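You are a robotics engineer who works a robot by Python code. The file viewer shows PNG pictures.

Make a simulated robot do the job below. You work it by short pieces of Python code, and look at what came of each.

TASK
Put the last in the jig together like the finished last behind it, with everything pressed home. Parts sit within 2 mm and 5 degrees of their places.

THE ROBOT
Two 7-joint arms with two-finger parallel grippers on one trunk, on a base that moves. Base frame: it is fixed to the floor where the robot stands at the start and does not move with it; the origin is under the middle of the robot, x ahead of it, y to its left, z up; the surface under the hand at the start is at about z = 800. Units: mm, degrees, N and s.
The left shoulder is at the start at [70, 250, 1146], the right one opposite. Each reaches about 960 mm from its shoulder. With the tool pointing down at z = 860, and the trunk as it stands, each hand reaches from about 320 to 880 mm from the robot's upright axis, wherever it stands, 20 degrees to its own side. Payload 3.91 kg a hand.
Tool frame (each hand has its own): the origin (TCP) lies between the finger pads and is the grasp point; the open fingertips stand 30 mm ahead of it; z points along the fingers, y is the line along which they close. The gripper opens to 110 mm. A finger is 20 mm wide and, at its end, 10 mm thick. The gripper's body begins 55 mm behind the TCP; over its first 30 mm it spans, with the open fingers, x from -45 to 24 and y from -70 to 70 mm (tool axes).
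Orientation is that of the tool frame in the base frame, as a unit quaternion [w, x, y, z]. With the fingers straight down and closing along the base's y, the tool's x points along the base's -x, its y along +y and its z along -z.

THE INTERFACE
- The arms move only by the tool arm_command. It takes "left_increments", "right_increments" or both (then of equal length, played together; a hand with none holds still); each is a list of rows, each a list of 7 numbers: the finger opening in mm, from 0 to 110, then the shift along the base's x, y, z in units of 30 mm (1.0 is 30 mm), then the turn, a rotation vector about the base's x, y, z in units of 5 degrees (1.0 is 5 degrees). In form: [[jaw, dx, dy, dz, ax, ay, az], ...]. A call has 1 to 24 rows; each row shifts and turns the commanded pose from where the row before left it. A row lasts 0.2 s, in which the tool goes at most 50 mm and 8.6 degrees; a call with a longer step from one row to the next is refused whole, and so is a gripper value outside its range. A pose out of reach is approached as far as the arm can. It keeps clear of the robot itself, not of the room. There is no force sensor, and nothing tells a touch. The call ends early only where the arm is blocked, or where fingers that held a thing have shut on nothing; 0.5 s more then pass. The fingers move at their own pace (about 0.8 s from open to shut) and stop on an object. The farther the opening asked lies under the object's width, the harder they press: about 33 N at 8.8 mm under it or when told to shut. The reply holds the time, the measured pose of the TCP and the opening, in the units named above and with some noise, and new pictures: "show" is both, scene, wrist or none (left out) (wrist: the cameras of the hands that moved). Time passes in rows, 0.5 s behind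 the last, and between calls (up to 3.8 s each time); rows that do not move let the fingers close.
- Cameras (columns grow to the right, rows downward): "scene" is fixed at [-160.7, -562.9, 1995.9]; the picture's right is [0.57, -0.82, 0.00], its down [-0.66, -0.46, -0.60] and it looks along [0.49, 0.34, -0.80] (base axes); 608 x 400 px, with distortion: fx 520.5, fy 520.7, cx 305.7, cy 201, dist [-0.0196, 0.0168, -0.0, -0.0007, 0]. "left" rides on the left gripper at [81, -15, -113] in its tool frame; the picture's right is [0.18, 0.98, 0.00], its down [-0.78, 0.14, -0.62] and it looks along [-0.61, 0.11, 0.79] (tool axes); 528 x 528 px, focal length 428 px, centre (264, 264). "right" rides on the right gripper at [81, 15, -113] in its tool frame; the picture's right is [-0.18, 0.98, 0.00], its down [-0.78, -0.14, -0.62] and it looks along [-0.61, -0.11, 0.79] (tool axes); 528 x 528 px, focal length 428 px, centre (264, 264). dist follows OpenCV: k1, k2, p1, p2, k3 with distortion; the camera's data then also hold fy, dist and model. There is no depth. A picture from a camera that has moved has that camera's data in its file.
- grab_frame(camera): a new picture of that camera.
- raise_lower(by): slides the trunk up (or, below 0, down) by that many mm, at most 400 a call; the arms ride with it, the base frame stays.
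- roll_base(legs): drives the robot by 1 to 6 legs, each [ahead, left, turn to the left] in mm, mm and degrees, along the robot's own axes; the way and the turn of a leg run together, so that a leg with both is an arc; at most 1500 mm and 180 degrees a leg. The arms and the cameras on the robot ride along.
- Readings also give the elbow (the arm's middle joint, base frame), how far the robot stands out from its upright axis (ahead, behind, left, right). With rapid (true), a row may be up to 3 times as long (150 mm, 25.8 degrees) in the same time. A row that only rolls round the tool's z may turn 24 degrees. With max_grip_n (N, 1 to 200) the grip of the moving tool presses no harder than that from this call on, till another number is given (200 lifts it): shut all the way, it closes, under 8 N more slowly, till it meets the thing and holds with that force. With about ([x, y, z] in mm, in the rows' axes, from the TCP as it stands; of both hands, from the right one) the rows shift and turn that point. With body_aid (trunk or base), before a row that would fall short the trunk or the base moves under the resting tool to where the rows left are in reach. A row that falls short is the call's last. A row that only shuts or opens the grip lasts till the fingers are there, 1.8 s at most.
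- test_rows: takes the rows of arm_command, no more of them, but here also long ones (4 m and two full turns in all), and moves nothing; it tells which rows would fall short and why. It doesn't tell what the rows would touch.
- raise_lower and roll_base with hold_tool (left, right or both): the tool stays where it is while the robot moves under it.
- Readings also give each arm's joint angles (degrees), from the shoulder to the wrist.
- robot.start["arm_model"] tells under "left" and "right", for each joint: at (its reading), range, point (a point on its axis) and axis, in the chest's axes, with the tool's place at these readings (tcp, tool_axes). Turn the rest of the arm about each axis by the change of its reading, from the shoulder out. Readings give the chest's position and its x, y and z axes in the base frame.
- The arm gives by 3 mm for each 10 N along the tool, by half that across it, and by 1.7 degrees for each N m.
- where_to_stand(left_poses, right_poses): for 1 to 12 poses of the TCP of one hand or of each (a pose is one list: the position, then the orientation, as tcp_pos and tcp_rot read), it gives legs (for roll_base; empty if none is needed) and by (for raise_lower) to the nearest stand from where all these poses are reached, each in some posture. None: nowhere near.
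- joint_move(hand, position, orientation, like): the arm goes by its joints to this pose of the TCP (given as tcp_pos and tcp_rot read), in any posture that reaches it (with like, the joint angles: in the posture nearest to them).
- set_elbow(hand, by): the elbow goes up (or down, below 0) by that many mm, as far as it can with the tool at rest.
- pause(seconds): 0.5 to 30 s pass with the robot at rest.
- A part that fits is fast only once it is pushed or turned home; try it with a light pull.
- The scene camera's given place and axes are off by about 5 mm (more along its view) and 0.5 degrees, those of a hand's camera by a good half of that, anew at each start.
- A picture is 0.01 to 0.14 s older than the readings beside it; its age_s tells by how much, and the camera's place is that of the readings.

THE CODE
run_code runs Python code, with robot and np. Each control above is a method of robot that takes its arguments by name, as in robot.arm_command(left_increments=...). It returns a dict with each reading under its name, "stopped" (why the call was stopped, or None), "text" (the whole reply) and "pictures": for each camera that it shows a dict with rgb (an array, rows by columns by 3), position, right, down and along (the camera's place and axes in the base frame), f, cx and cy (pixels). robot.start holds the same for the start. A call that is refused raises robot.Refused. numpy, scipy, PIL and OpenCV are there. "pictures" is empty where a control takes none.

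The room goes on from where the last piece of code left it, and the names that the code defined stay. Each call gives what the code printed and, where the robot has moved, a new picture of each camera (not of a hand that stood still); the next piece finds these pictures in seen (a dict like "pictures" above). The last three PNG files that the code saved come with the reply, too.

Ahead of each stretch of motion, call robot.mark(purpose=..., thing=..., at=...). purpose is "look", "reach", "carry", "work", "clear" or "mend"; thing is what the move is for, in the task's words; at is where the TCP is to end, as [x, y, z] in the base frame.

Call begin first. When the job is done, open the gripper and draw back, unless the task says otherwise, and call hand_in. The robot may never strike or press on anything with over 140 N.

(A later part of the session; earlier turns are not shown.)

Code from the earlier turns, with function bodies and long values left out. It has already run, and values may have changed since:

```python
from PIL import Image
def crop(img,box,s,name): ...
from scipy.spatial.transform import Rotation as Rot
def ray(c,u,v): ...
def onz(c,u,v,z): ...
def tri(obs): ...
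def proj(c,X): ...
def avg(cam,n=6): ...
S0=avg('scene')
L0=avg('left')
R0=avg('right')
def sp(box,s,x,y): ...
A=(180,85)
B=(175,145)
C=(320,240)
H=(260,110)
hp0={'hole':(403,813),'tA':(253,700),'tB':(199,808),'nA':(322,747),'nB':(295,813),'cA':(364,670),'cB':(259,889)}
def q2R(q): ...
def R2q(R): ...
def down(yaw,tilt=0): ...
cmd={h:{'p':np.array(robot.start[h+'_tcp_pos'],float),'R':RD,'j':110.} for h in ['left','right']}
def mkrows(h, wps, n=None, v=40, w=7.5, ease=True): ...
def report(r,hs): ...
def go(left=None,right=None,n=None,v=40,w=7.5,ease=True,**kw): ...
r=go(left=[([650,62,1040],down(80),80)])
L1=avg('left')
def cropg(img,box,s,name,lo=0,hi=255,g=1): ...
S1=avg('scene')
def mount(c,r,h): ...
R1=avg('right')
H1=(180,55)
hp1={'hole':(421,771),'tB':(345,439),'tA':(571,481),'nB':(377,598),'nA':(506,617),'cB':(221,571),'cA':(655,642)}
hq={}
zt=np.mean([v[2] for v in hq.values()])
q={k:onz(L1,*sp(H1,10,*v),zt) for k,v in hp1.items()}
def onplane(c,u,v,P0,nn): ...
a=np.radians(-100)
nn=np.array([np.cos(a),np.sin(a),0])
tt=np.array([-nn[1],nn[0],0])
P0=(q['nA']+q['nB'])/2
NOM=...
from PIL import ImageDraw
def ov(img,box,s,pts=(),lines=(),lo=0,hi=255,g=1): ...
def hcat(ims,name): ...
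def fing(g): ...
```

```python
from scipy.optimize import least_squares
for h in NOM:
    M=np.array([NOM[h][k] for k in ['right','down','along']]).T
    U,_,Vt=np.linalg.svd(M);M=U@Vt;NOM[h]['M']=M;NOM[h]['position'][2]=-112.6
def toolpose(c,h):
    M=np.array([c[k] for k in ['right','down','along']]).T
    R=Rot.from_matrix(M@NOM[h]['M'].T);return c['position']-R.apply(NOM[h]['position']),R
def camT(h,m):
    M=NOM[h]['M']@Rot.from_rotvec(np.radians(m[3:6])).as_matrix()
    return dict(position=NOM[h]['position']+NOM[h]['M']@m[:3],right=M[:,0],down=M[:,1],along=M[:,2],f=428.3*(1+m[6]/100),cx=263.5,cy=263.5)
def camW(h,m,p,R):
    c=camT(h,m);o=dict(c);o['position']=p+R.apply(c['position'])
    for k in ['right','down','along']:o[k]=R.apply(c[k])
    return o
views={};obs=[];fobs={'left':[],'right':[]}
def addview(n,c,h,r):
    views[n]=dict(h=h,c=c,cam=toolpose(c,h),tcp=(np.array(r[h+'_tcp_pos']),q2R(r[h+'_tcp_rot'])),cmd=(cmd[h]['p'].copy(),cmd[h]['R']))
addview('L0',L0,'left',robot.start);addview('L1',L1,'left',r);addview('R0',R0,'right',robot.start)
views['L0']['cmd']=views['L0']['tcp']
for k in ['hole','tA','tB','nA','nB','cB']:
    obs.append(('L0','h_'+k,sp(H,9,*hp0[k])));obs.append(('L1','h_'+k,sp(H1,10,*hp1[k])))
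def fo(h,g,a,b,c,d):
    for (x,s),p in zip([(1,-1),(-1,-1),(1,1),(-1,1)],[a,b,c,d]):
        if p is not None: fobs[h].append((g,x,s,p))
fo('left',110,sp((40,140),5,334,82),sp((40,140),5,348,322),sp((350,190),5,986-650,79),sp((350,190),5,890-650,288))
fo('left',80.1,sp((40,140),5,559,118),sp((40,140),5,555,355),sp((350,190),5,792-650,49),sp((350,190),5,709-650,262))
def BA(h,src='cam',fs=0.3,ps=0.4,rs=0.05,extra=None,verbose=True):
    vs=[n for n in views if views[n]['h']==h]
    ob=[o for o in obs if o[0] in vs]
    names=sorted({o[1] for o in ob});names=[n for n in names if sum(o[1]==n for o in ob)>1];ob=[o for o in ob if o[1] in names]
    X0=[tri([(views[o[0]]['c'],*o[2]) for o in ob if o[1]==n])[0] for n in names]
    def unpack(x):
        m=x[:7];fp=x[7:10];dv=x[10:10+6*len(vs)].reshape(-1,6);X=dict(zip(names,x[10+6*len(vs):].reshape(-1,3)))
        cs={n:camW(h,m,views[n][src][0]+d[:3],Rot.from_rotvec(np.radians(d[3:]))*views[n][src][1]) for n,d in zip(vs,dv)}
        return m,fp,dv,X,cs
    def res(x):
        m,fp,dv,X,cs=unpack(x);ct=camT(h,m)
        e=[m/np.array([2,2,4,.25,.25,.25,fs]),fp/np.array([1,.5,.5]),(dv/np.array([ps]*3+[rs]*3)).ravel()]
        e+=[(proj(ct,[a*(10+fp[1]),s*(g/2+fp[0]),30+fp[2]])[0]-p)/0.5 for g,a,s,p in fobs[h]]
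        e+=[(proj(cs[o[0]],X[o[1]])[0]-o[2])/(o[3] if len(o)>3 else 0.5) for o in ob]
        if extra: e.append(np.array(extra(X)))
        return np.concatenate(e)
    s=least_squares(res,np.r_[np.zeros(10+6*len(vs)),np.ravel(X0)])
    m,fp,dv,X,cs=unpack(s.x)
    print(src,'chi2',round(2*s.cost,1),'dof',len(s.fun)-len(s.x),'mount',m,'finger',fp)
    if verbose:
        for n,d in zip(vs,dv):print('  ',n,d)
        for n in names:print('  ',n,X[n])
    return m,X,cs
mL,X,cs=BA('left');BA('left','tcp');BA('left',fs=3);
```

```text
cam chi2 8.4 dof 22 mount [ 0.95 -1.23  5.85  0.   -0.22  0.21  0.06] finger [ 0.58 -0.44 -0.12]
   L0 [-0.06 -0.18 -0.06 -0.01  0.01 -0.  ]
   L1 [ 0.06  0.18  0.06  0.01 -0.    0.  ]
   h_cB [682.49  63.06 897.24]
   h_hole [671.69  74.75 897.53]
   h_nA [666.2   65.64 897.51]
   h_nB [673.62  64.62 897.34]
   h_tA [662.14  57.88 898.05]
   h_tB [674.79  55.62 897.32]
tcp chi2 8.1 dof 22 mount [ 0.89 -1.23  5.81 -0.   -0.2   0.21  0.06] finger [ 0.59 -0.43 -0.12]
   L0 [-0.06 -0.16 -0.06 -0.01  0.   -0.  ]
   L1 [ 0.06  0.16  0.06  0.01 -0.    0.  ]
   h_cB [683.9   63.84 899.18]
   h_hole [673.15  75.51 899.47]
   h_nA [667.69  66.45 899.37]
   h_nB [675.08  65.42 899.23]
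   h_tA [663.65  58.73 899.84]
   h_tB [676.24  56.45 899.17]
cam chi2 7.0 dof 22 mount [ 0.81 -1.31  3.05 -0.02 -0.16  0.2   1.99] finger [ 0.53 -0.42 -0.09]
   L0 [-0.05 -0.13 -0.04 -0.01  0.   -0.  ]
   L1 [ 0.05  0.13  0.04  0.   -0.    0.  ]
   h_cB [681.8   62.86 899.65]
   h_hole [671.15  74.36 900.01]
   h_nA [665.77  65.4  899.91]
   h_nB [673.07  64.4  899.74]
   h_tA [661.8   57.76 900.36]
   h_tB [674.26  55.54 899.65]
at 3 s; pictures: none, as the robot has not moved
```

```python
robot.mark(purpose='reach',thing='heel part of the last',at=[673,77,866])
r=go(left=[([672,76,975],None,None),([673,77,925],None,76)])
L2=avg('left');addview('L2',L2,'left',r)
print(views['L2']['cam'][0],views['L2']['tcp'][0])
cropg(L2['rgb'],(185,115,335,275),7,'a.png',60,255,1.5)
```

```text
left t 5.2 pos [670.1  80.  925.1] err [-2.9  3.   0.1] roterr [-0.09 -0.07  0.02] gap 77.0 J [90.4, 21.8, -93.8, 79.0, -89.1, 86.2, -42.9] stop None
[670.92  77.83 926.1 ] [670.1  80.  925.1]
at 5 s; pictures: scene, left, a.png
```

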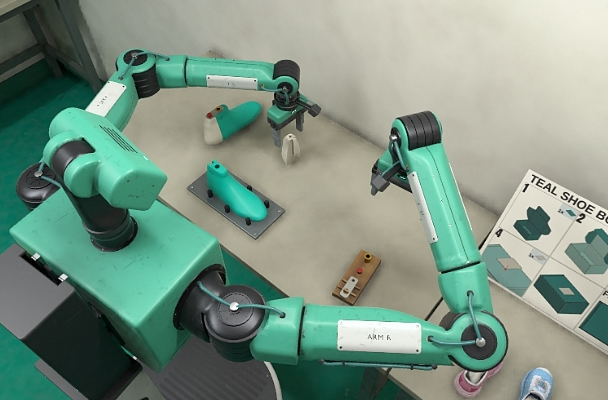

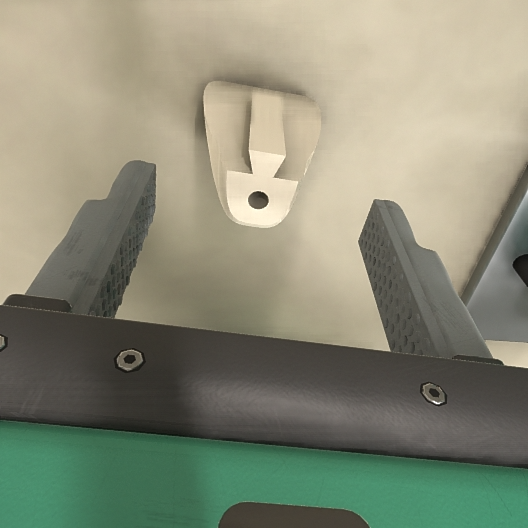

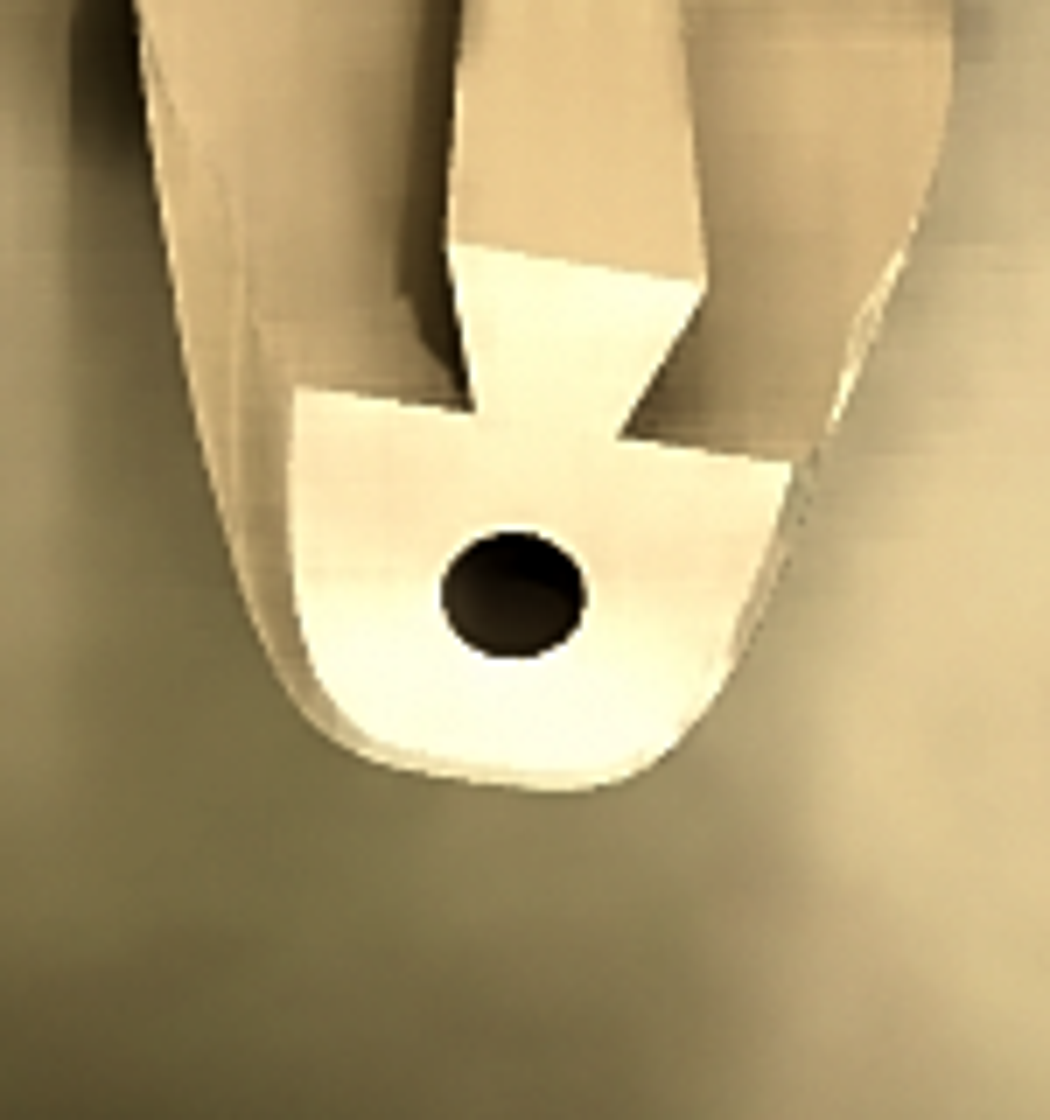

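```python
L2b=avg('left');print(toolpose(seen['left'],'left')[0],toolpose(L2b,'left')[0],np.degrees((toolpose(L2b,'left')[1]*cmd['left']['R'].inv()).as_rotvec()))
print(robot.grab_frame(camera='left')['text'])
print(r['text'])
print(np.abs(L2b['rgb'].astype(int)-L2['rgb']).max())
H2=(185,115)
hp2={'hole':(514,595),'tB':(447,242),'tA':(706,284),'nB':(476,414),'nA':(617,437),'cB':(296,386),'cA':(792,465)}
for k in hp2: obs.append(('L2','h_'+k,sp(H2,7,*hp2[k])))
mL,X,cs=BA('left');BA('left','tcp',verbose=False);BA('left','cmd',verbose=False);BA('left',fs=3);
cropg(L2b['rgb'],(195,70,330,170),9,'a.png',80,240,1.3)
```

```text
[670.92  77.83 926.1 ] [670.92  77.83 926.1 ] [-0.07  0.12 -0.12]
taken
t: 5.2
left_tcp_pos: [670.1, 80.0, 925.1]
left_tcp_rot: [0.0, -0.643, 0.766, -0.001]
left_finger_gap: 77.0
left_joint angles: [90.4, 21.8, -93.8, 79.0, -89.1, 86.2, -42.9]
left_elbow: [448.4, 380.2, 1142.1]
right_tcp_pos: [494.9, -348.2, 1123.6]
right_tcp_rot: [-0.001, 0.0, 1.0, 0.0]
right_finger_gap: 110.1
right_joint angles: [90.5, 62.5, -62.2, 112.0, -78.5, 115.8, -127.8]
right_elbow: [271.7, -595.1, 1152.8]
left joints allow a turn about the tool's z of: [120.0, -210.0]
trunk travel left (down, up): [-581.0, 359.0]
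robot x, y, heading: [-1.5, -1.0, -0.2]
stands out: [730.0, 290.0, 454.0, 680.0]
chest position: [3.9, -0.4, 1140.1]
chest axes: [[1.0, 0.0, -0.0041], [0.0, 1.0, 0.001], [0.0041, -0.001, 1.0]]
4
cam chi2 13.3 dof 34 mount [ 1.12 -1.33  5.37 -0.06 -0.28  0.19  0.05] finger [ 0.72 -0.4  -0.12]
   L0 [-0.06 -0.04 -0.03 -0.    0.   -0.  ]
   L1 [ 0.42  0.17  0.07  0.01 -0.02  0.  ]
   L2 [-0.36 -0.13 -0.05 -0.    0.   -0.  ]
   h_cB [682.98  63.16 897.07]
   h_hole [672.3   74.99 896.94]
   h_nA [666.99  66.03 896.79]
   h_nB [674.12  64.74 897.  ]
   h_tA [662.84  58.09 896.8 ]
   h_tB [675.33  55.75 896.99]
tcp chi2 16.6 dof 34 mount [ 0.58 -1.09  5.95  0.06 -0.1   0.24  0.12] finger [ 0.54 -0.45 -0.11]
cmd chi2 22.0 dof 34 mount [ 0.29  0.38  5.57  0.56 -0.01  0.3  -0.11] finger [ 0.84 -0.44 -0.05]
cam chi2 12.8 dof 34 mount [ 1.12 -1.19  4.16 -0.01 -0.27  0.19  0.84] finger [ 0.73 -0.4  -0.1 ]
   L0 [-0.06 -0.01 -0.03 -0.    0.    0.  ]
   L1 [ 0.46  0.08  0.05  0.   -0.02  0.  ]
   L2 [-0.4  -0.07 -0.03 -0.    0.   -0.  ]
   h_cB [682.91  63.14 897.21]
   h_hole [672.24  74.9  897.19]
   h_nA [666.94  65.97 897.02]
   h_nB [674.07  64.7  897.2 ]
   h_tA [662.81  58.04 897.02]
   h_tB [675.28  55.73 897.14]
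at 5 s; pictures: a.png
```

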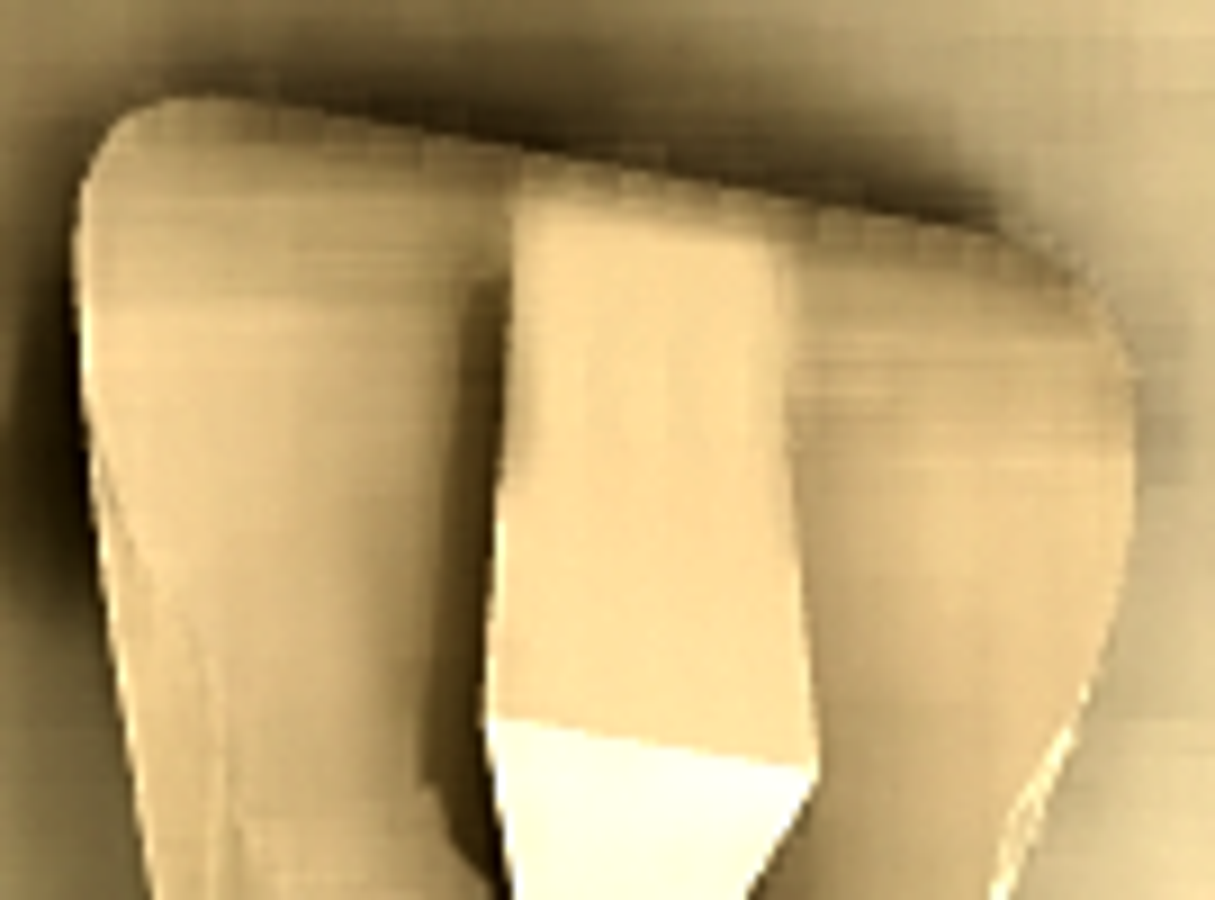

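```python
r=go(left=[(cmd['left']['p']+[2.1,-1.0,-63],down(79.6),68)],v=25)
L3=avg('left');addview('L3',L3,'left',r)
print(views['L3']['cam'][0],views['L3']['tcp'][0])
c3=camW('left',mL,*views['L3']['cam'])
ov(L3['rgb'],(170,110,360,350),5,pts=proj(c3,np.array(list(X.values()))),lo=60,g=1.3).save('a.png')
```

```text
left t 6.8 pos [672.   76.6 861.5] err [-3.1  0.6 -0.5] roterr [ 0.1   0.23 -0.06] gap 69.0 J [85.5, 20.5, -96.0, 76.7, -92.4, 81.8, -43.9] stop None
[670.3   76.93 861.83] [672.   76.6 861.5]
at 7 s; pictures: scene, left, a.png
```

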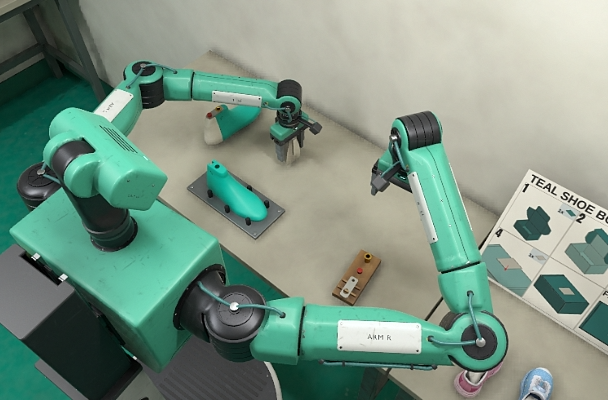

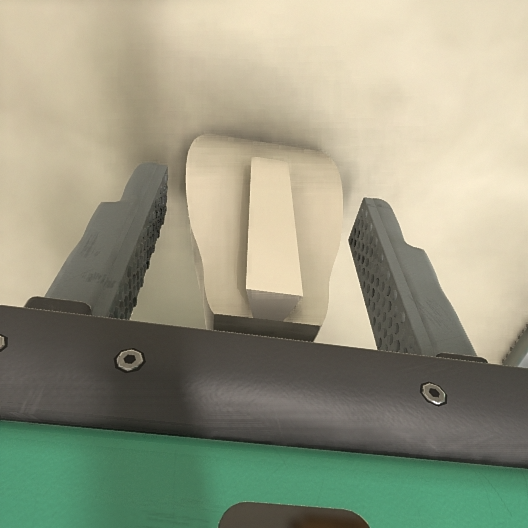

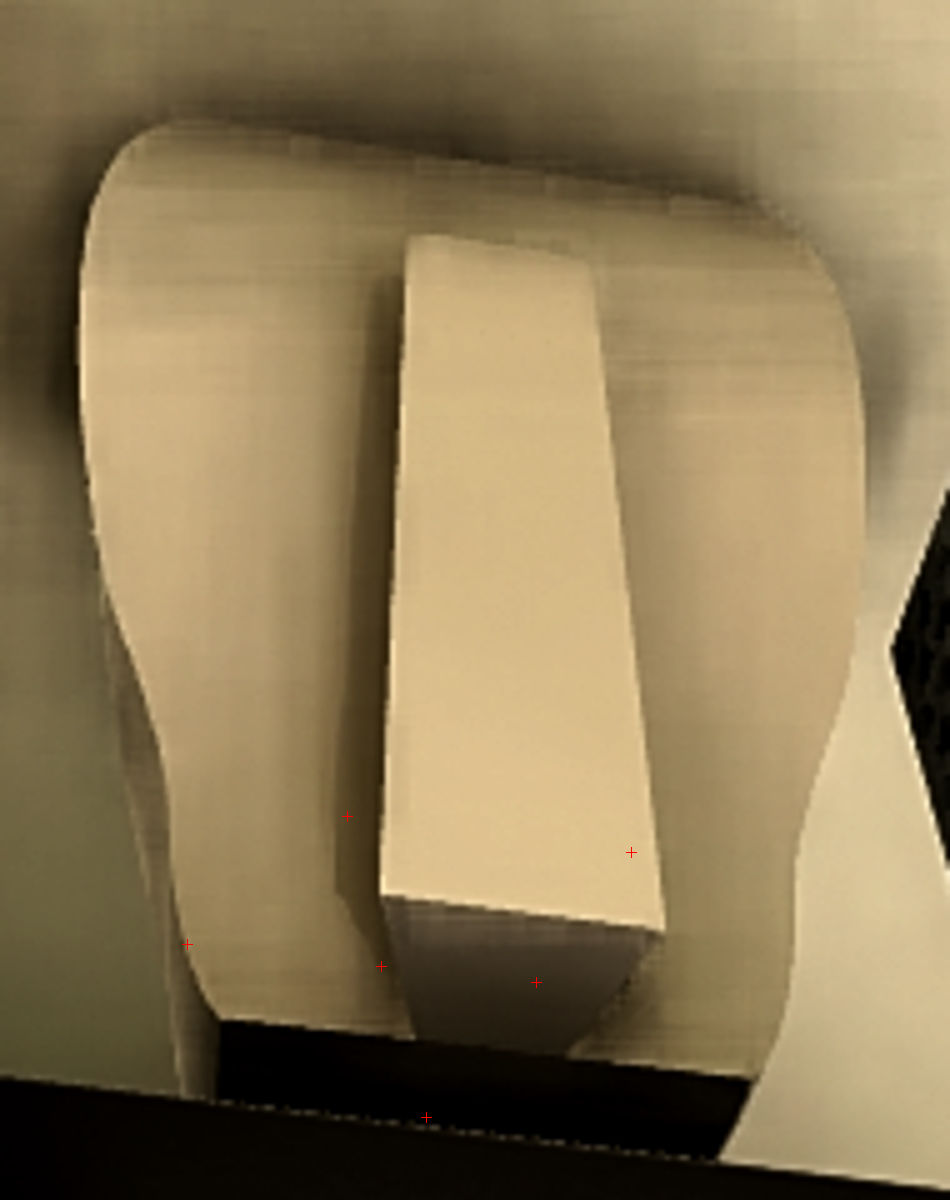

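```python
H3=(170,110)
hp3={'tB':(380,893),'tA':(666,931),'nB':(416,1039),'nA':(568,1055),'cB':(220,1018),'cA':(757,1078)}
for k in hp3: obs.append(('L3','h_'+k,sp(H3,5,*hp3[k])))
obs.append(('L1','h_cA',sp(H1,10,*hp1['cA']),1.0))
for src in ['cam','tcp','cmd']:
    BA('left',src,ps=1.0,rs=0.15,fs=1)
print(r['text'])
L3b=avg('left');print(np.abs(L3b['rgb'].astype(int)-L3['rgb']).max(),toolpose(L3b,'left')[0])
```

```text
cam chi2 15.8 dof 47 mount [ 0.58 -1.65  4.68 -0.15 -0.1   0.22  0.78] finger [ 0.59 -0.42 -0.12]
   L0 [ 0.17 -0.28  0.04 -0.02 -0.02 -0.01]
   L1 [ 0.4   0.49 -0.03  0.03 -0.02  0.01]
   L2 [-1.12  0.8   0.63  0.    0.02 -0.  ]
   L3 [ 0.54 -1.02 -0.64  0.02  0.   -0.  ]
   h_cA [657.74  67.3  899.96]
   h_cB [682.02  62.99 900.07]
   h_hole [671.57  74.65 899.9 ]
   h_nA [666.39  65.82 899.8 ]
   h_nB [673.32  64.55 899.96]
   h_tA [662.33  57.92 900.1 ]
   h_tB [674.6   55.71 899.99]
tcp chi2 13.8 dof 47 mount [ 0.47 -1.2   4.76  0.   -0.06  0.23  0.59] finger [ 0.68 -0.42 -0.1 ]
   L0 [-0.24 -0.3  -0.2  -0.03  0.03  0.  ]
   L1 [-0.15  0.45 -0.2   0.02  0.01  0.01]
   L2 [ 0.56 -0.05  0.83 -0.    0.   -0.  ]
   L3 [-0.17 -0.11 -0.42  0.01 -0.01 -0.01]
   h_cA [658.74  68.17 899.93]
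   h_cB [683.04  63.96 900.01]
   h_hole [672.56  75.61 899.79]
   h_nA [667.39  66.78 899.7 ]
   h_nB [674.33  65.52 899.87]
   h_tA [663.34  58.88 900.01]
   h_tB [675.62  56.68 899.91]
cmd chi2 22.0 dof 47 mount [ 0.71 -1.33  5.78 -0.03 -0.14  0.22  0.14] finger [ 0.57 -0.44 -0.12]
   L0 [ 0.41 -0.23  0.2  -0.02 -0.04 -0.01]
   L1 [ 0.25 -0.96 -0.53 -0.05 -0.01 -0.01]
   L2 [0.04 1.9  1.58 0.01 0.   0.01]
   L3 [-0.69 -0.71 -1.24  0.02 -0.01 -0.02]
   h_cA [660.84  68.58 897.86]
   h_cB [685.54  64.23 898.13]
   h_hole [674.9   76.03 897.9 ]
   h_nA [669.65  67.1  897.74]
   h_nB [676.7   65.82 897.94]
   h_tA [665.53  59.1  898.01]
   h_tB [678.01  56.87 897.96]
t: 6.8
left_tcp_pos: [672.0, 76.6, 861.5]
left_tcp_rot: [-0.001, -0.64, 0.769, 0.002]
left_finger_gap: 69.0
left_joint angles: [85.5, 20.5, -96.0, 76.7, -92.4, 81.8, -43.9]
left_elbow: [449.5, 373.4, 1110.0]
right_tcp_pos: [494.9, -348.4, 1123.6]
right_tcp_rot: [-0.001, 0.0, 1.0, 0.0]
right_finger_gap: 110.1
right_joint angles: [90.5, 62.5, -62.2, 112.0, -78.5, 115.8, -127.8]
right_elbow: [271.7, -595.1, 1152.8]
left joints allow a turn about the tool's z of: [120.0, -210.0]
trunk travel left (down, up): [-576.0, 364.0]
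robot x, y, heading: [-1.5, -1.0, -0.2]
stands out: [732.0, 290.0, 447.0, 680.0]
chest position: [3.9, -0.6, 1140.1]
chest axes: [[1.0, 0.0, -0.0042], [0.0, 1.0, 0.0011], [0.0042, -0.0011, 1.0]]
5 [670.3   76.93 861.83]
at 7 s; pictures: none, as the robot has not moved
```

```python
def addview(n,c,h,r):
    a=toolpose(c,h);b=(np.array(r[h+'_tcp_pos']),q2R(r[h+'_tcp_rot']))
    views[n]=dict(h=h,c=c,cam=a,tcp=b,cmd=(cmd[h]['p'].copy(),cmd[h]['R']),gap=r[h+'_finger_gap'])
    mkavg(n);print(n,'cam',a[0],'tcp',b[0],'cmd',cmd[h]['p'],'rot',np.degrees((views[n]['avg'][1]*cmd[h]['R'].inv()).as_rotvec()))
def mkavg(n):
    a,b=views[n]['cam'],views[n]['tcp']
    views[n]['avg']=((a[0]+b[0])/2,Rot.from_quat([a[1].as_quat(),b[1].as_quat()]).mean())
for n in views: mkavg(n)
mL,X,cs=BA('left','avg',ps=0.7,rs=0.1,fs=0.7)
p=cmd['left']['p']+[1.0,0.8,0]
rows=[[60,1/30,0.8/30,0,0,0,0],[54,0,0,0,0,0,0],[0,0,0,0,0,0,0]]
r=robot.arm_command(left_increments=rows);cmd['left']['p']=p;cmd['left']['j']=0;report(r,['left'])
L4=avg('left');addview('L4',L4,'left',r)
ov(L4['rgb'],(170,110,360,350),5,pts=[sp(H3,5,*v) for v in hp3.values()]+[sp(H3,5,408,235),sp(H3,5,590,260)],lo=60,g=1.3).save('a.png')
```

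```text
avg chi2 14.9 dof 47 mount [ 0.64 -1.53  5.17 -0.11 -0.12  0.22  0.47] finger [ 0.59 -0.42 -0.12]
   L0 [-0.02 -0.29 -0.08 -0.02  0.   -0.01]
   L1 [ 0.07  0.36 -0.05  0.02 -0.    0.  ]
   L2 [-0.27  0.43  0.51  0.    0.01 -0.  ]
   L3 [ 0.22 -0.5  -0.39  0.01 -0.   -0.  ]
   h_cA [658.29  67.56 900.2 ]
   h_cB [682.47  63.3  900.32]
   h_hole [672.06  74.97 900.02]
   h_nA [666.9   66.14 900.  ]
   h_nB [673.81  64.87 900.18]
   h_tA [662.86  58.27 900.31]
   h_tB [675.08  56.04 900.25]
left t 8.1 pos [673.8  76.4 861.5] err [-2.3 -0.4 -0.5] roterr [-0.16  0.01  0.01] gap 54.1 J [85.5, 20.6, -95.8, 76.6, -92.5, 81.5, -44.0] stop None
L4 cam [672.72  75.02 861.94] tcp [673.8  76.4 861.5] cmd [676.1  76.8 862. ] rot [-0.17  0.01 -0.05]
at 8 s; pictures: scene, left, a.png
```

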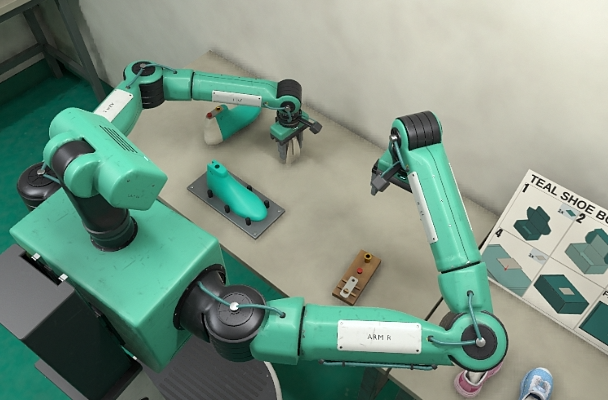

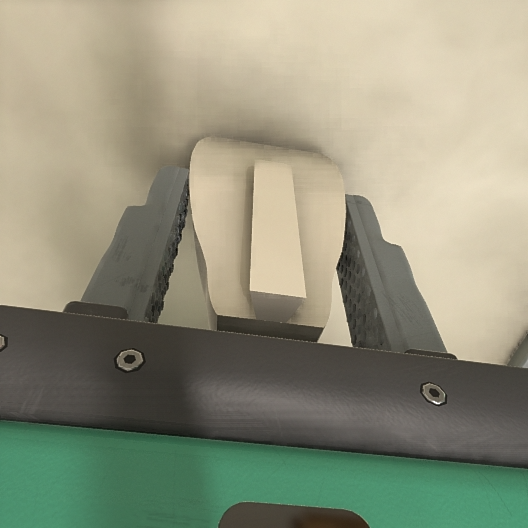

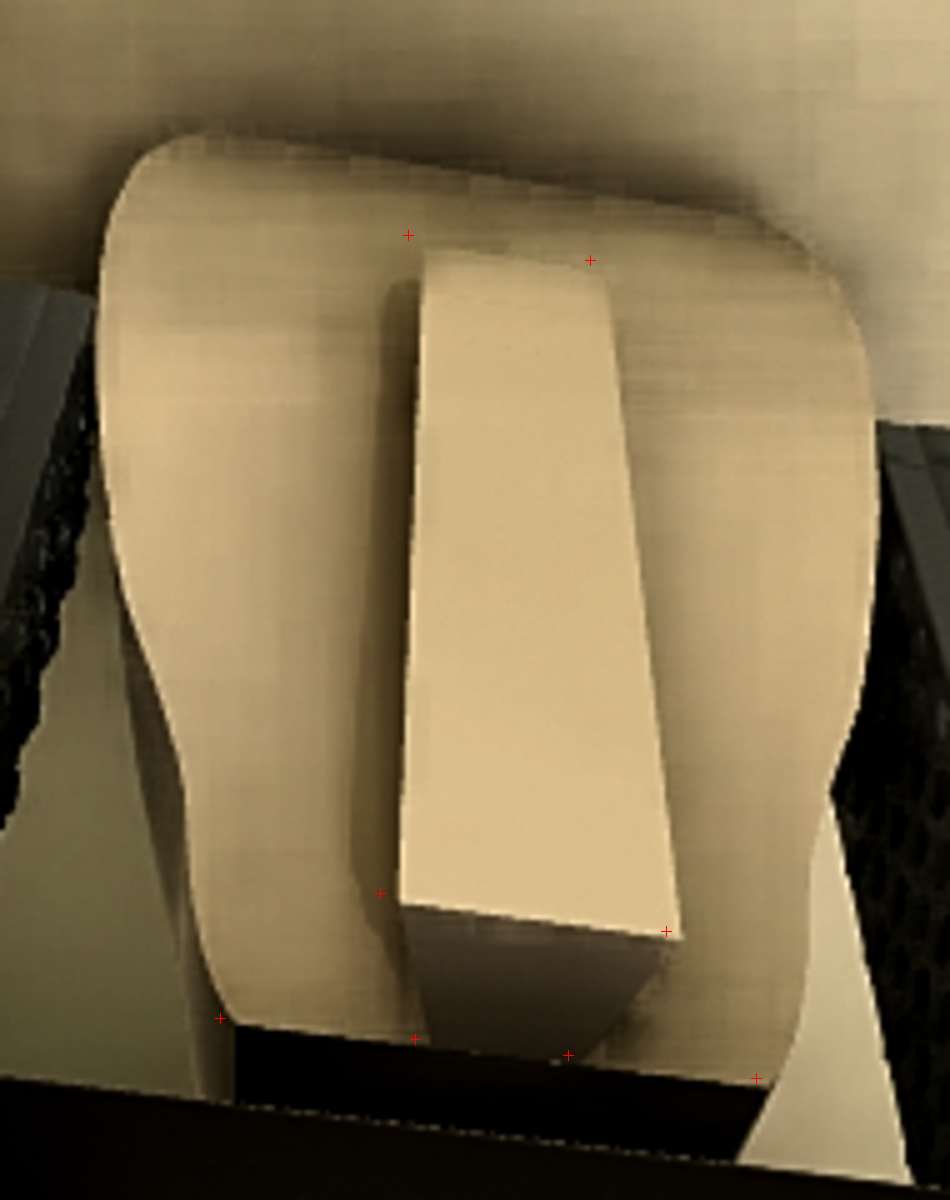

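```python
for p in [(315,533),(420,540),(435,452),(527,547),(585,285)]: print(onz(cs['L1'],*sp((468,240),10,*p),906))
Xh=dict(X);csh=dict(cs)
robot.mark(purpose='carry',thing='heel part of the last',at=[458,211,868])
r=go(left=[([676,77,895],None,None),([645,100,955],down(80.5),None),([570,152,988],down(82.5),None),([460,222,988],down(85),None)])
L5=avg('left');addview('L5',L5,'left',r)
ov(L5['rgb'],(170,20,360,200),6).save('a.png')
```

```text
[470.89 197.21 906.  ]
[462.73 197.96 906.  ]
[464.69 189.22 906.  ]
[454.39 198.71 906.  ]
[459.49 173.45 906.  ]
left t 10.1 pos [503.4 191.2 991.2] err [ 43.4 -30.8   3.2] roterr [-0.17 -0.15 -0.91] gap 0.0 J [96.7, 47.5, -91.3, 117.1, -84.6, 91.0, -26.3] stop stopped in row 9 (left hand): the held thing left the tool; the commanded pose is now the measured one
L5 cam [504.08 189.31 990.63] tcp [503.4 191.2 991.2] cmd [460. 222. 988.] rot [-0.1  -0.02 -0.93]
at 10 s; pictures: scene, left, a.png
```

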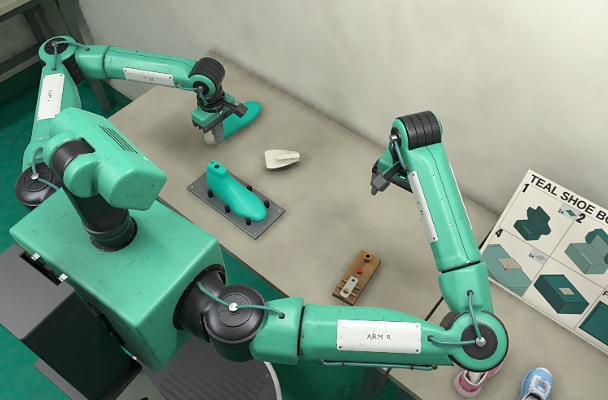

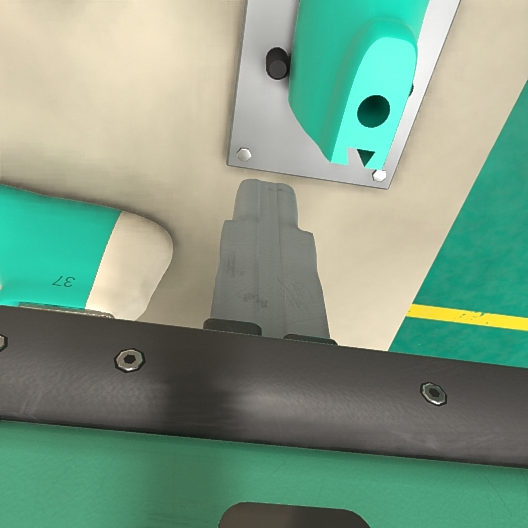

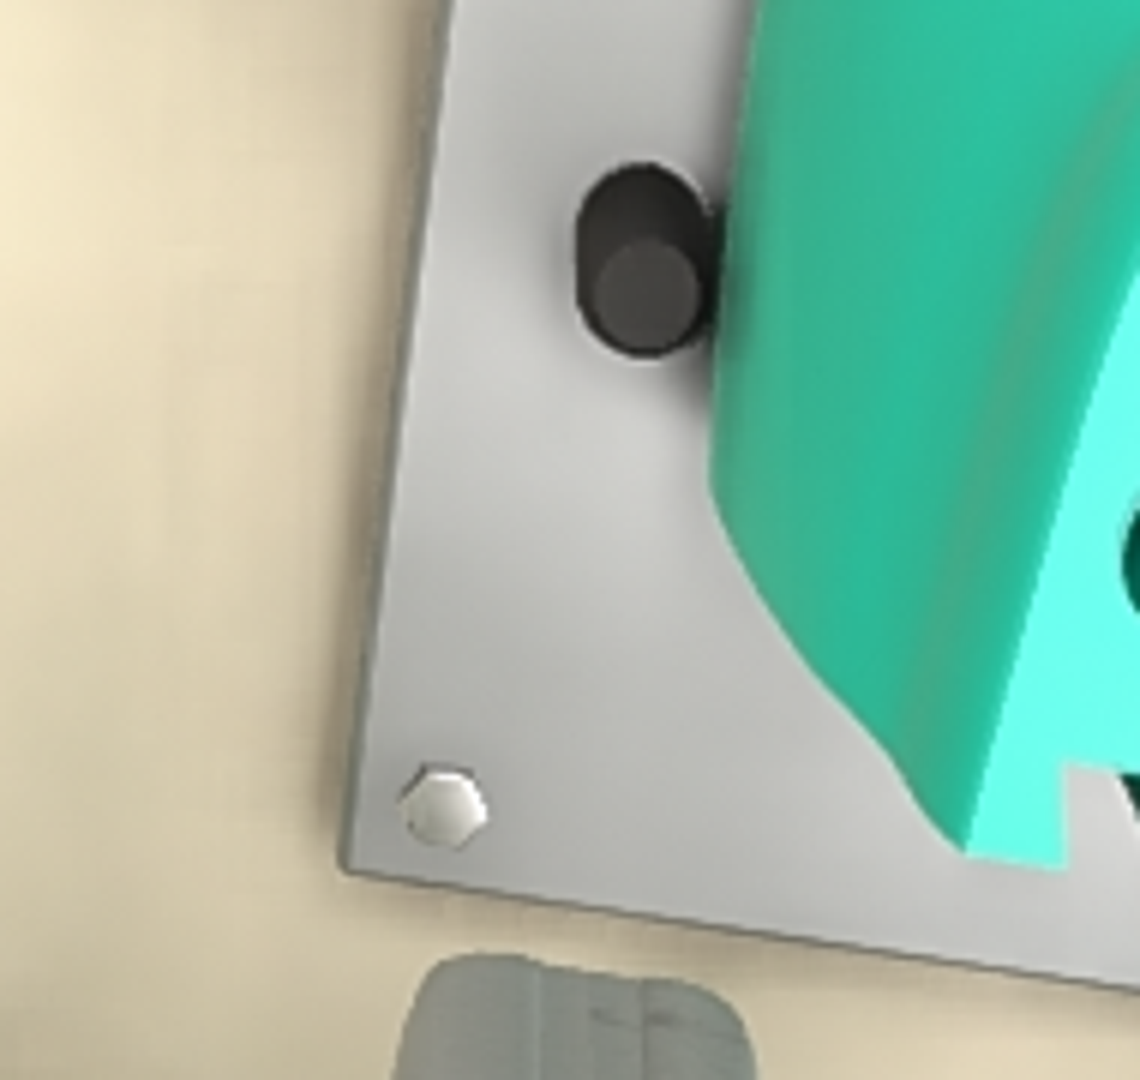

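```python
print(r['text'])
cmd['left']={'p':np.array(r['left_tcp_pos']),'R':q2R(r['left_tcp_rot']),'j':0}
views['L5']['cmd']=views['L5']['tcp']
S2=avg('scene',12)
crop(S2['rgb'],(250,130,315,185),16,'a.png')
L5b=avg('left');print(toolpose(L5b,'left')[0],np.abs(L5b['rgb'].astype(int)-L5['rgb']).max())
ov(L5b['rgb'],(310,20,430,180),7).save('b.png')
ov(L5b['rgb'],(0,180,190,330),6).save('c.png')
```

```text
t: 10.1
left_tcp_pos: [503.4, 191.2, 991.2]
left_tcp_rot: [0.0, -0.67, 0.743, -0.002]
left_finger_gap: 0.0
left_joint angles: [96.7, 47.5, -91.3, 117.1, -84.6, 91.0, -26.3]
left_elbow: [353.9, 532.0, 1174.0]
right_tcp_pos: [492.6, -345.8, 1125.1]
right_tcp_rot: [0.0, 0.0, 1.0, 0.0]
right_finger_gap: 110.1
right_joint angles: [91.7, 62.8, -63.9, 111.9, -78.2, 115.0, -128.1]
right_elbow: [267.6, -594.6, 1156.8]
left joints allow a turn about the tool's z of: [140.0, -200.0]
trunk travel left (down, up): [-576.0, 364.0]
robot x, y, heading: [-1.5, -1.0, -0.2]
stands out: [562.0, 290.0, 602.0, 678.0]
chest position: [2.8, 0.5, 1140.3]
chest axes: [[1.0, -0.0003, -0.0025], [0.0003, 1.0, -0.0006], [0.0025, 0.0006, 1.0]]
stopped in row 9 (left hand): the held thing left the tool; the commanded pose is now the measured one
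[503.96 188.95 990.67] 38
at 10 s; pictures: a.png, b.png, c.png
```

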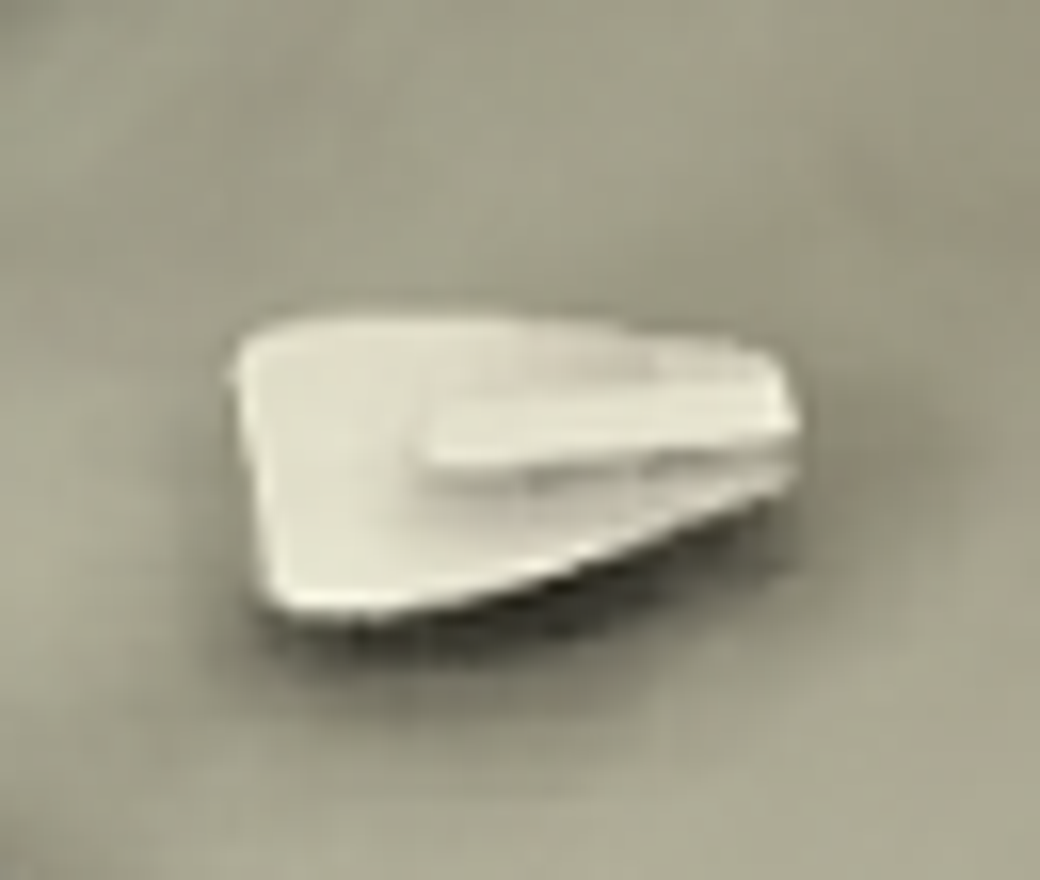

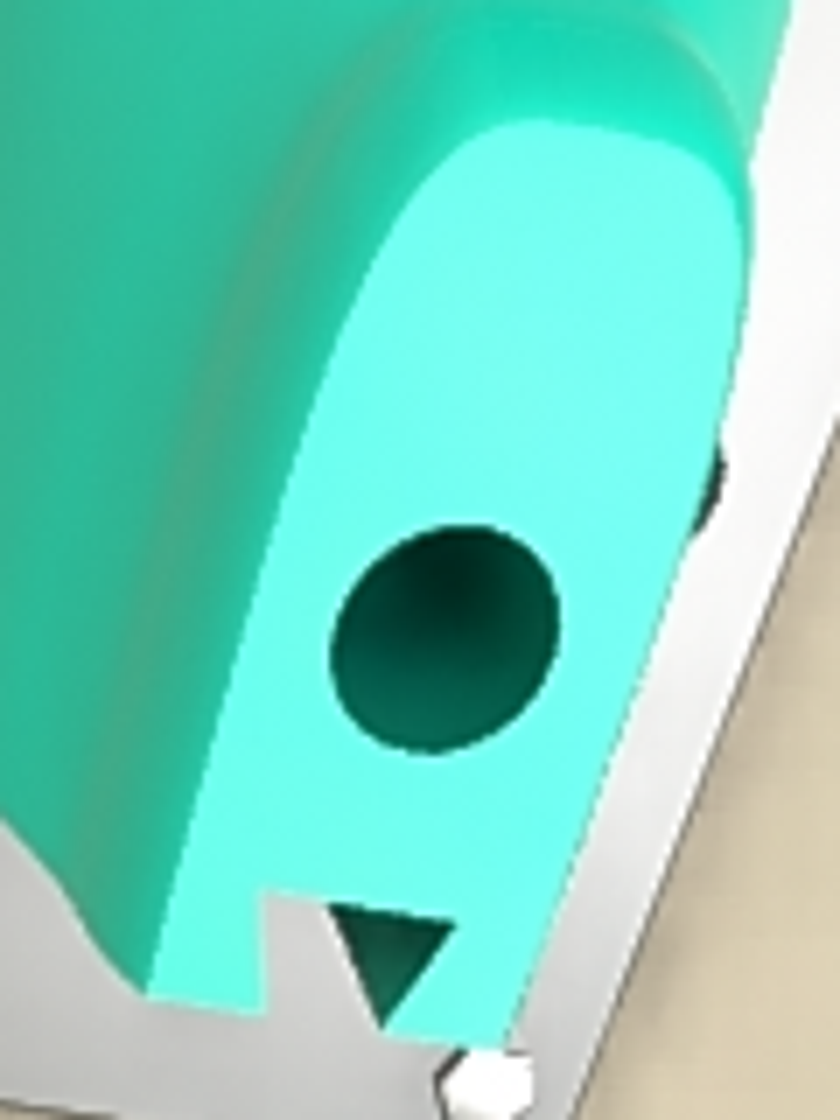

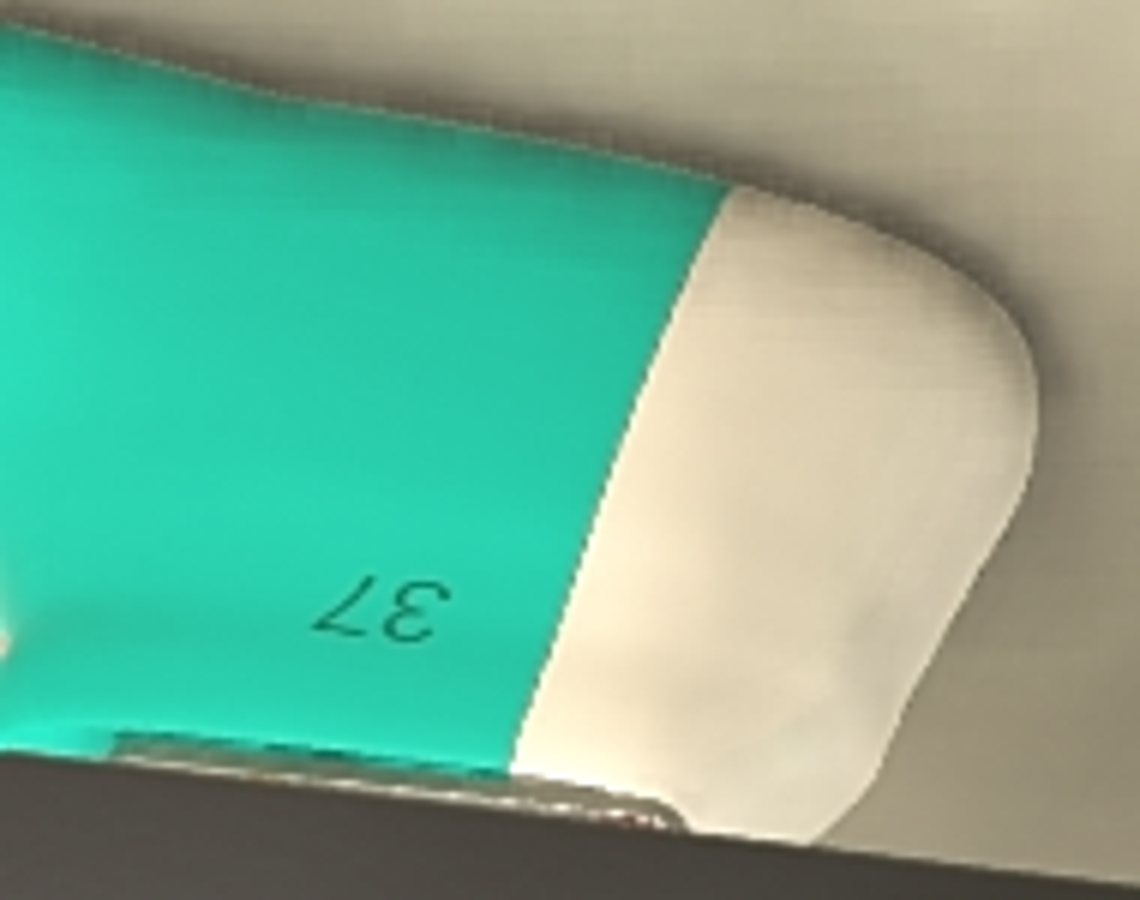

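```python
# heel frame: origin at top of flat face middle; x forward (rail), y left, z up
a=np.radians(-100.1);nn=np.array([np.cos(a),np.sin(a),0]);tt=np.array([-nn[1],nn[0],0]);P0=(Xh['h_nA']+Xh['h_nB']+Xh['h_cA']+Xh['h_cB'])/4
Mh=np.array([nn,tt,[0,0,1]])
for k,v in Xh.items():print(k,Mh@(v-P0))
outl=[(220,1018),(195,975),(175,890),(168,790),(155,720),(125,630),(100,550),(85,450),(79,350),(82,250),(95,195),(125,145),(175,121),(450,155),(750,203),(800,238),(840,295),(860,380),(866,480),(860,600),(848,680),(825,750),(803,820),(794,900),(788,1000),(757,1078)]
prof=np.array([Mh@(onplane(csh['L3'],*sp(H3,5,*p),P0,nn)-P0) for p in outl]);print(prof[:,1:])
for p in [(408,235),(590,260),(380,893),(666,931)]:print('rail',Mh@(onplane(csh['L3'],*sp(H3,5,*p),Xh['h_tA'],nn)-P0))
# forepart + finished last from L5
addview('L5',L5b,'left',r)
F5=(310,20);F1=(468,240)
for k,p5,p1 in [('cB',(147,994),(315,533)),('nB',(262,1015),(420,540)),('tB',(262,889),(435,452)),('nA',(381,1030),(527,547))]:
    obs.append(('L5','f_'+k,sp(F5,7,*p5)));obs.append(('L1','f_'+k,sp(F1,10,*p1)))
mL,X,cs=BA('left','avg',ps=0.7,rs=0.1,fs=0.7)
zf=np.mean([X[k][2] for k in X if k[0]=='f'])
for p in [(445,640),(456,922),(505,1048),(330,655),(560,620),(545,120)]:print(p,onz(cs['L5'],*sp(F5,7,*p),zf))
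print('jig corners',onz(cs['L5'],227.5,165,802),onz(cs['L5'],387,189,802),onz(cs['L5'],245,0,802),onz(cs['L5'],460,0,802))
```

```text
h_cA [  0.06 -12.25   0.03]
h_cB [ 0.01 12.3   0.15]
h_hole [-9.66  0.   -0.16]
h_nA [-0.05 -3.53 -0.18]
h_nB [-0.02  3.49  0.  ]
h_tA [ 8.41 -6.13  0.13]
h_tB [8.45 6.29 0.07]
[[  12.28    0.12]
 [  13.63   -2.4 ]
 [  15.1    -7.94]
 [  16.2   -15.25]
 [  17.45  -20.79]
 [  19.92  -28.41]
 [  22.24  -35.89]
 [  24.53  -46.59]
 [  26.59  -58.99]
 [  28.37  -73.56]
 [  28.69  -82.92]
 [  27.66  -92.79]
 [  24.43  -99.03]
 [   2.13 -101.16]
 [ -23.18 -101.29]
 [ -26.75  -95.74]
 [ -28.7   -86.  ]
 [ -28.17  -71.94]
 [ -26.34  -57.26]
 [ -23.61  -42.08]
 [ -21.53  -33.19]
 [ -19.14  -26.02]
 [ -17.03  -19.5 ]
 [ -15.69  -12.88]
 [ -14.45   -5.48]
 [ -12.31   -0.05]]
rail [  8.41   6.27 -65.82]
rail [  8.41  -6.1  -66.4 ]
rail [8.41 6.31 0.02]
rail [ 8.41 -6.1   0.18]
L5 cam [503.96 188.95 990.67] tcp [503.4 191.2 991.2] cmd [503.4 191.2 991.2] rot [ 0.07  0.15 -0.  ]
avg chi2 16.3 dof 51 mount [ 0.61 -1.54  5.34 -0.11 -0.11  0.2   0.38] finger [ 0.58 -0.43 -0.13]
   L0 [-0.05 -0.39 -0.11 -0.03  0.01 -0.01]
   L1 [-0.04  0.24 -0.02  0.01 -0.    0.05]
   L2 [-0.37  0.34  0.46  0.    0.01 -0.  ]
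   L3 [ 0.12 -0.58 -0.4   0.01 -0.   -0.  ]
   L4 [ 0. -0.  0. -0.  0.  0.]
   L5 [ 0.34  0.39  0.07  0.01 -0.01 -0.01]
   f_cB [471.44 195.8  907.19]
   f_nA [454.97 197.28 907.15]
   f_nB [463.28 196.75 907.09]
   f_tB [465.03 187.97 906.91]
   h_cA [658.21  67.44 900.2 ]
   h_cB [682.37  63.19 900.33]
   h_hole [671.97  74.86 900.01]
   h_nA [666.81  66.02 900.  ]
   h_nB [673.71  64.75 900.18]
   h_tA [662.78  58.15 900.31]
   h_tB [674.99  55.93 900.26]
(445, 640) [456.65 170.73 907.09]
(456, 922) [451.61 189.21 907.09]
(505, 1048) [446.12 197.99 907.09]
(330, 655) [463.71 172.19 907.09]
(560, 620) [449.72 168.97 907.09]
(545, 120) [457.73 141.19 907.09]
jig corners [526.16 250.95 802.  ] [403.07 261.96 802.  ] [518.09 144.96 802.  ] [391.13 135.69 802.  ]
at 10 s; pictures: none, as the robot has not moved
```

```python
Xf=dict(X)
kp=[(Xh['h_hole'],sp(A,8,881,411)),([456.65,170.73,907.1],sp(B,8,337,171)),([446.12,198,907.1],sp(B,8,259,156)),([471.44,195.8,907.1],sp(B,8,311,114)),([403.07,261.96,803],sp(B,8,97,345))]
def scam(x):
    c=dict(S0);R=Rot.from_rotvec(np.radians(x[3:]));c['position']=S0['position']+x[:3]
    for k in ['right','down','along']:c[k]=R.apply(S0[k])
    return c
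s=least_squares(lambda x:np.r_[x[:3]/5,x[3:]/.5,np.concatenate([(proj(scam(x),P_)[0]-p)/.4 for P_,p in kp])],np.zeros(6));print(s.x,s.fun);SC=scam(s.x)
E=(250,130)
for n_,p,z in [('rail top',(785,403),833),('rail bot',(428,432),848),('botL',(240,350),846),('botR',(280,608),846)]: print(n_,onz(SC,*sp(E,16,*p),z))
for p in [(497,113),(735,240),(400,770),(143,635)]: print('board',onz(SC,*sp(C,12,*p),815))
print('thimble',tri([(SC,*sp(C,12,575,193)),(R0,*sp((260,0),9,512,333))]))
print('table edge',onz(cs['L5'],528,85,799),onz(cs['L5'],388,350,799),onz(cs['L0'],250,298,799))
# side profile of the finished heel
print('fin',onz(SC,*sp(A,8,235,238),908),onz(SC,*sp(A,8,307,187),905))
AM=robot.start['arm_model']
def FK(h,q,chest):
    m=AM[h];R=Rot.identity();t=np.zeros(3);pts=[]
    for i in range(7):
        p=np.array(m['point'][i]);pts.append(R.apply(p)+t+chest)
        Ri=Rot.from_rotvec(np.array(m['axis'][i])*np.radians(q[i]-m['at'][i]))
        t=t+R.apply(p-Ri.apply(p));R=R*Ri
    return R.apply(m['tcp'])+t+chest,R*Rot.from_matrix(np.array(m['tool_axes']).T),np.array(pts)
def simIK(h,q,rows,chest,every=3):
    q=np.array(q,float);p,R,_=FK(h,q,chest);lo,hi=np.array(AM[h]['range']).T
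    for i,w in enumerate(rows):
        p=p+np.array(w[1:4])*30;R=Rot.from_rotvec(np.radians(np.array(w[4:])*5))*R;q0=np.clip(q,lo+.01,hi-.01)
        def f(x):
            a,b,_=FK(h,x,chest);return np.r_[a-p,np.degrees((b*R.inv()).as_rotvec())*3,(x-q0)*.03]
        s=least_squares(f,q0,bounds=(lo,hi));q=s.x
        if i%every==every-1 or i==len(rows)-1:
            pts=FK(h,q,chest)[2];print(i,q.round(),'elbow',pts[3].round(),'wrist',pts[5].round(),'res',np.abs(s.fun[:6]).max().round(1))
    return q
print(FK('left',r['left_joint angles'],np.array(r['chest position']))[0])
```

```text
[-6.92 -5.32  4.7   0.01  0.5  -0.01] [-1.38 -1.06  0.94  0.02  1.   -0.01  2.18 -1.15  0.08  0.72 -0.53  0.75 -0.25  0.51 -1.45 -0.74]
rail top [672.43  47.88 833.  ]
rail bot [618.55  90.1  848.  ]
botL [616.4  132.24 846.  ]
botR [570.56  87.97 846.  ]
board [ 506.37 -271.77  815.  ]
board [ 508.11 -331.34  815.  ]
board [ 359.42 -337.28  815.  ]
board [ 355.1 -276.8  815. ]
thimble (array([ 492.2 , -300.42,  827.12]), [1.26, 1.26])
table edge [327.4  180.23 799.  ] [353.88 449.31 799.  ] [884.43  59.56 799.  ]
fin [598.52 322.83 908.  ] [636.94 320.92 905.  ]
[500.64 193.18 994.76]
at 10 s; pictures: none, as the robot has not moved
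```

```python
ch=np.array(r['chest position'])
rows,_=mkrows('left',[([675,45,960],down(138,-14),45),([660,58,862],down(138,-18),30),([660,58,900],None,None),([640,-60,920],down(148,45),None),([620,-130,900],down(155,85),None),([620,-130,878],None,None)],n=24)
print(robot.test_rows(left_increments=rows)['text'])
simIK('left',r['left_joint angles'],rows,ch)
robot.mark(purpose='mend',thing='heel part of the last',at=[660,58,862])
r=go(left=[([675,45,960],down(138,-14),45)])
L6=avg('left');addview('L6',L6,'left',r)
```

```text
left hand would fall short: row 21, 22, 23, 24 (row 21: joint 5 at its end (1 is at the shoulder); short by 14.0 mm and 7.0 degrees; another posture of the arm reaches the last pose; with body_aid the robot looks for a place from which the rows are in reach)
2 [ 96.  34. -94. 101. -84.  94.  -9.] elbow [ 410.  457. 1179.] wrist [ 572.  123. 1172.] res 0.0
5 [ 95.  17. -96.  76. -82.  98.   7.] elbow [ 455.  349. 1174.] wrist [ 666.   45. 1155.] res 0.0
8 [  89.    9. -100.   63.  -83.   97.   11.] elbow [ 466.  298. 1130.] wrist [ 701.   18. 1069.] res 0.0
11 [ 90.  14. -97.  74. -87.  88.  20.] elbow [ 461.  330. 1141.] wrist [ 662.   21. 1097.] res 0.0
14 [  89.   19.  -95.   90. -105.   69.   38.] elbow [ 453.  364. 1132.] wrist [ 590.   22. 1094.] res 0.0
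17 [  83.   21.  -94.  101. -136.   59.   61.] elbow [ 447.  373. 1092.] wrist [ 524.   12. 1059.] res 0.0
20 [ 118.  -14. -147.  103. -164.   54.  149.] elbow [ 415.  145. 1309.] wrist [465. -33. 988.] res 9.6
23 [ 108.  -20. -147.   97. -164.   75.  151.] elbow [ 426.  102. 1242.] wrist [435. -79. 918.] res 21.9
left t 12.6 pos [674.5  45.5 958.8] err [-0.5  0.5 -1.2] roterr [0.1 0.1 0.2] gap 44.9 J [93.8, 9.8, -96.1, 63.2, -81.7, 100.5, 11.3] stop None
L6 cam [674.5   43.47 958.25] tcp [674.5  45.5 958.8] cmd [675.  45. 960.] rot [0.09 0.12 0.14]
at 13 s; pictures: scene, left
```

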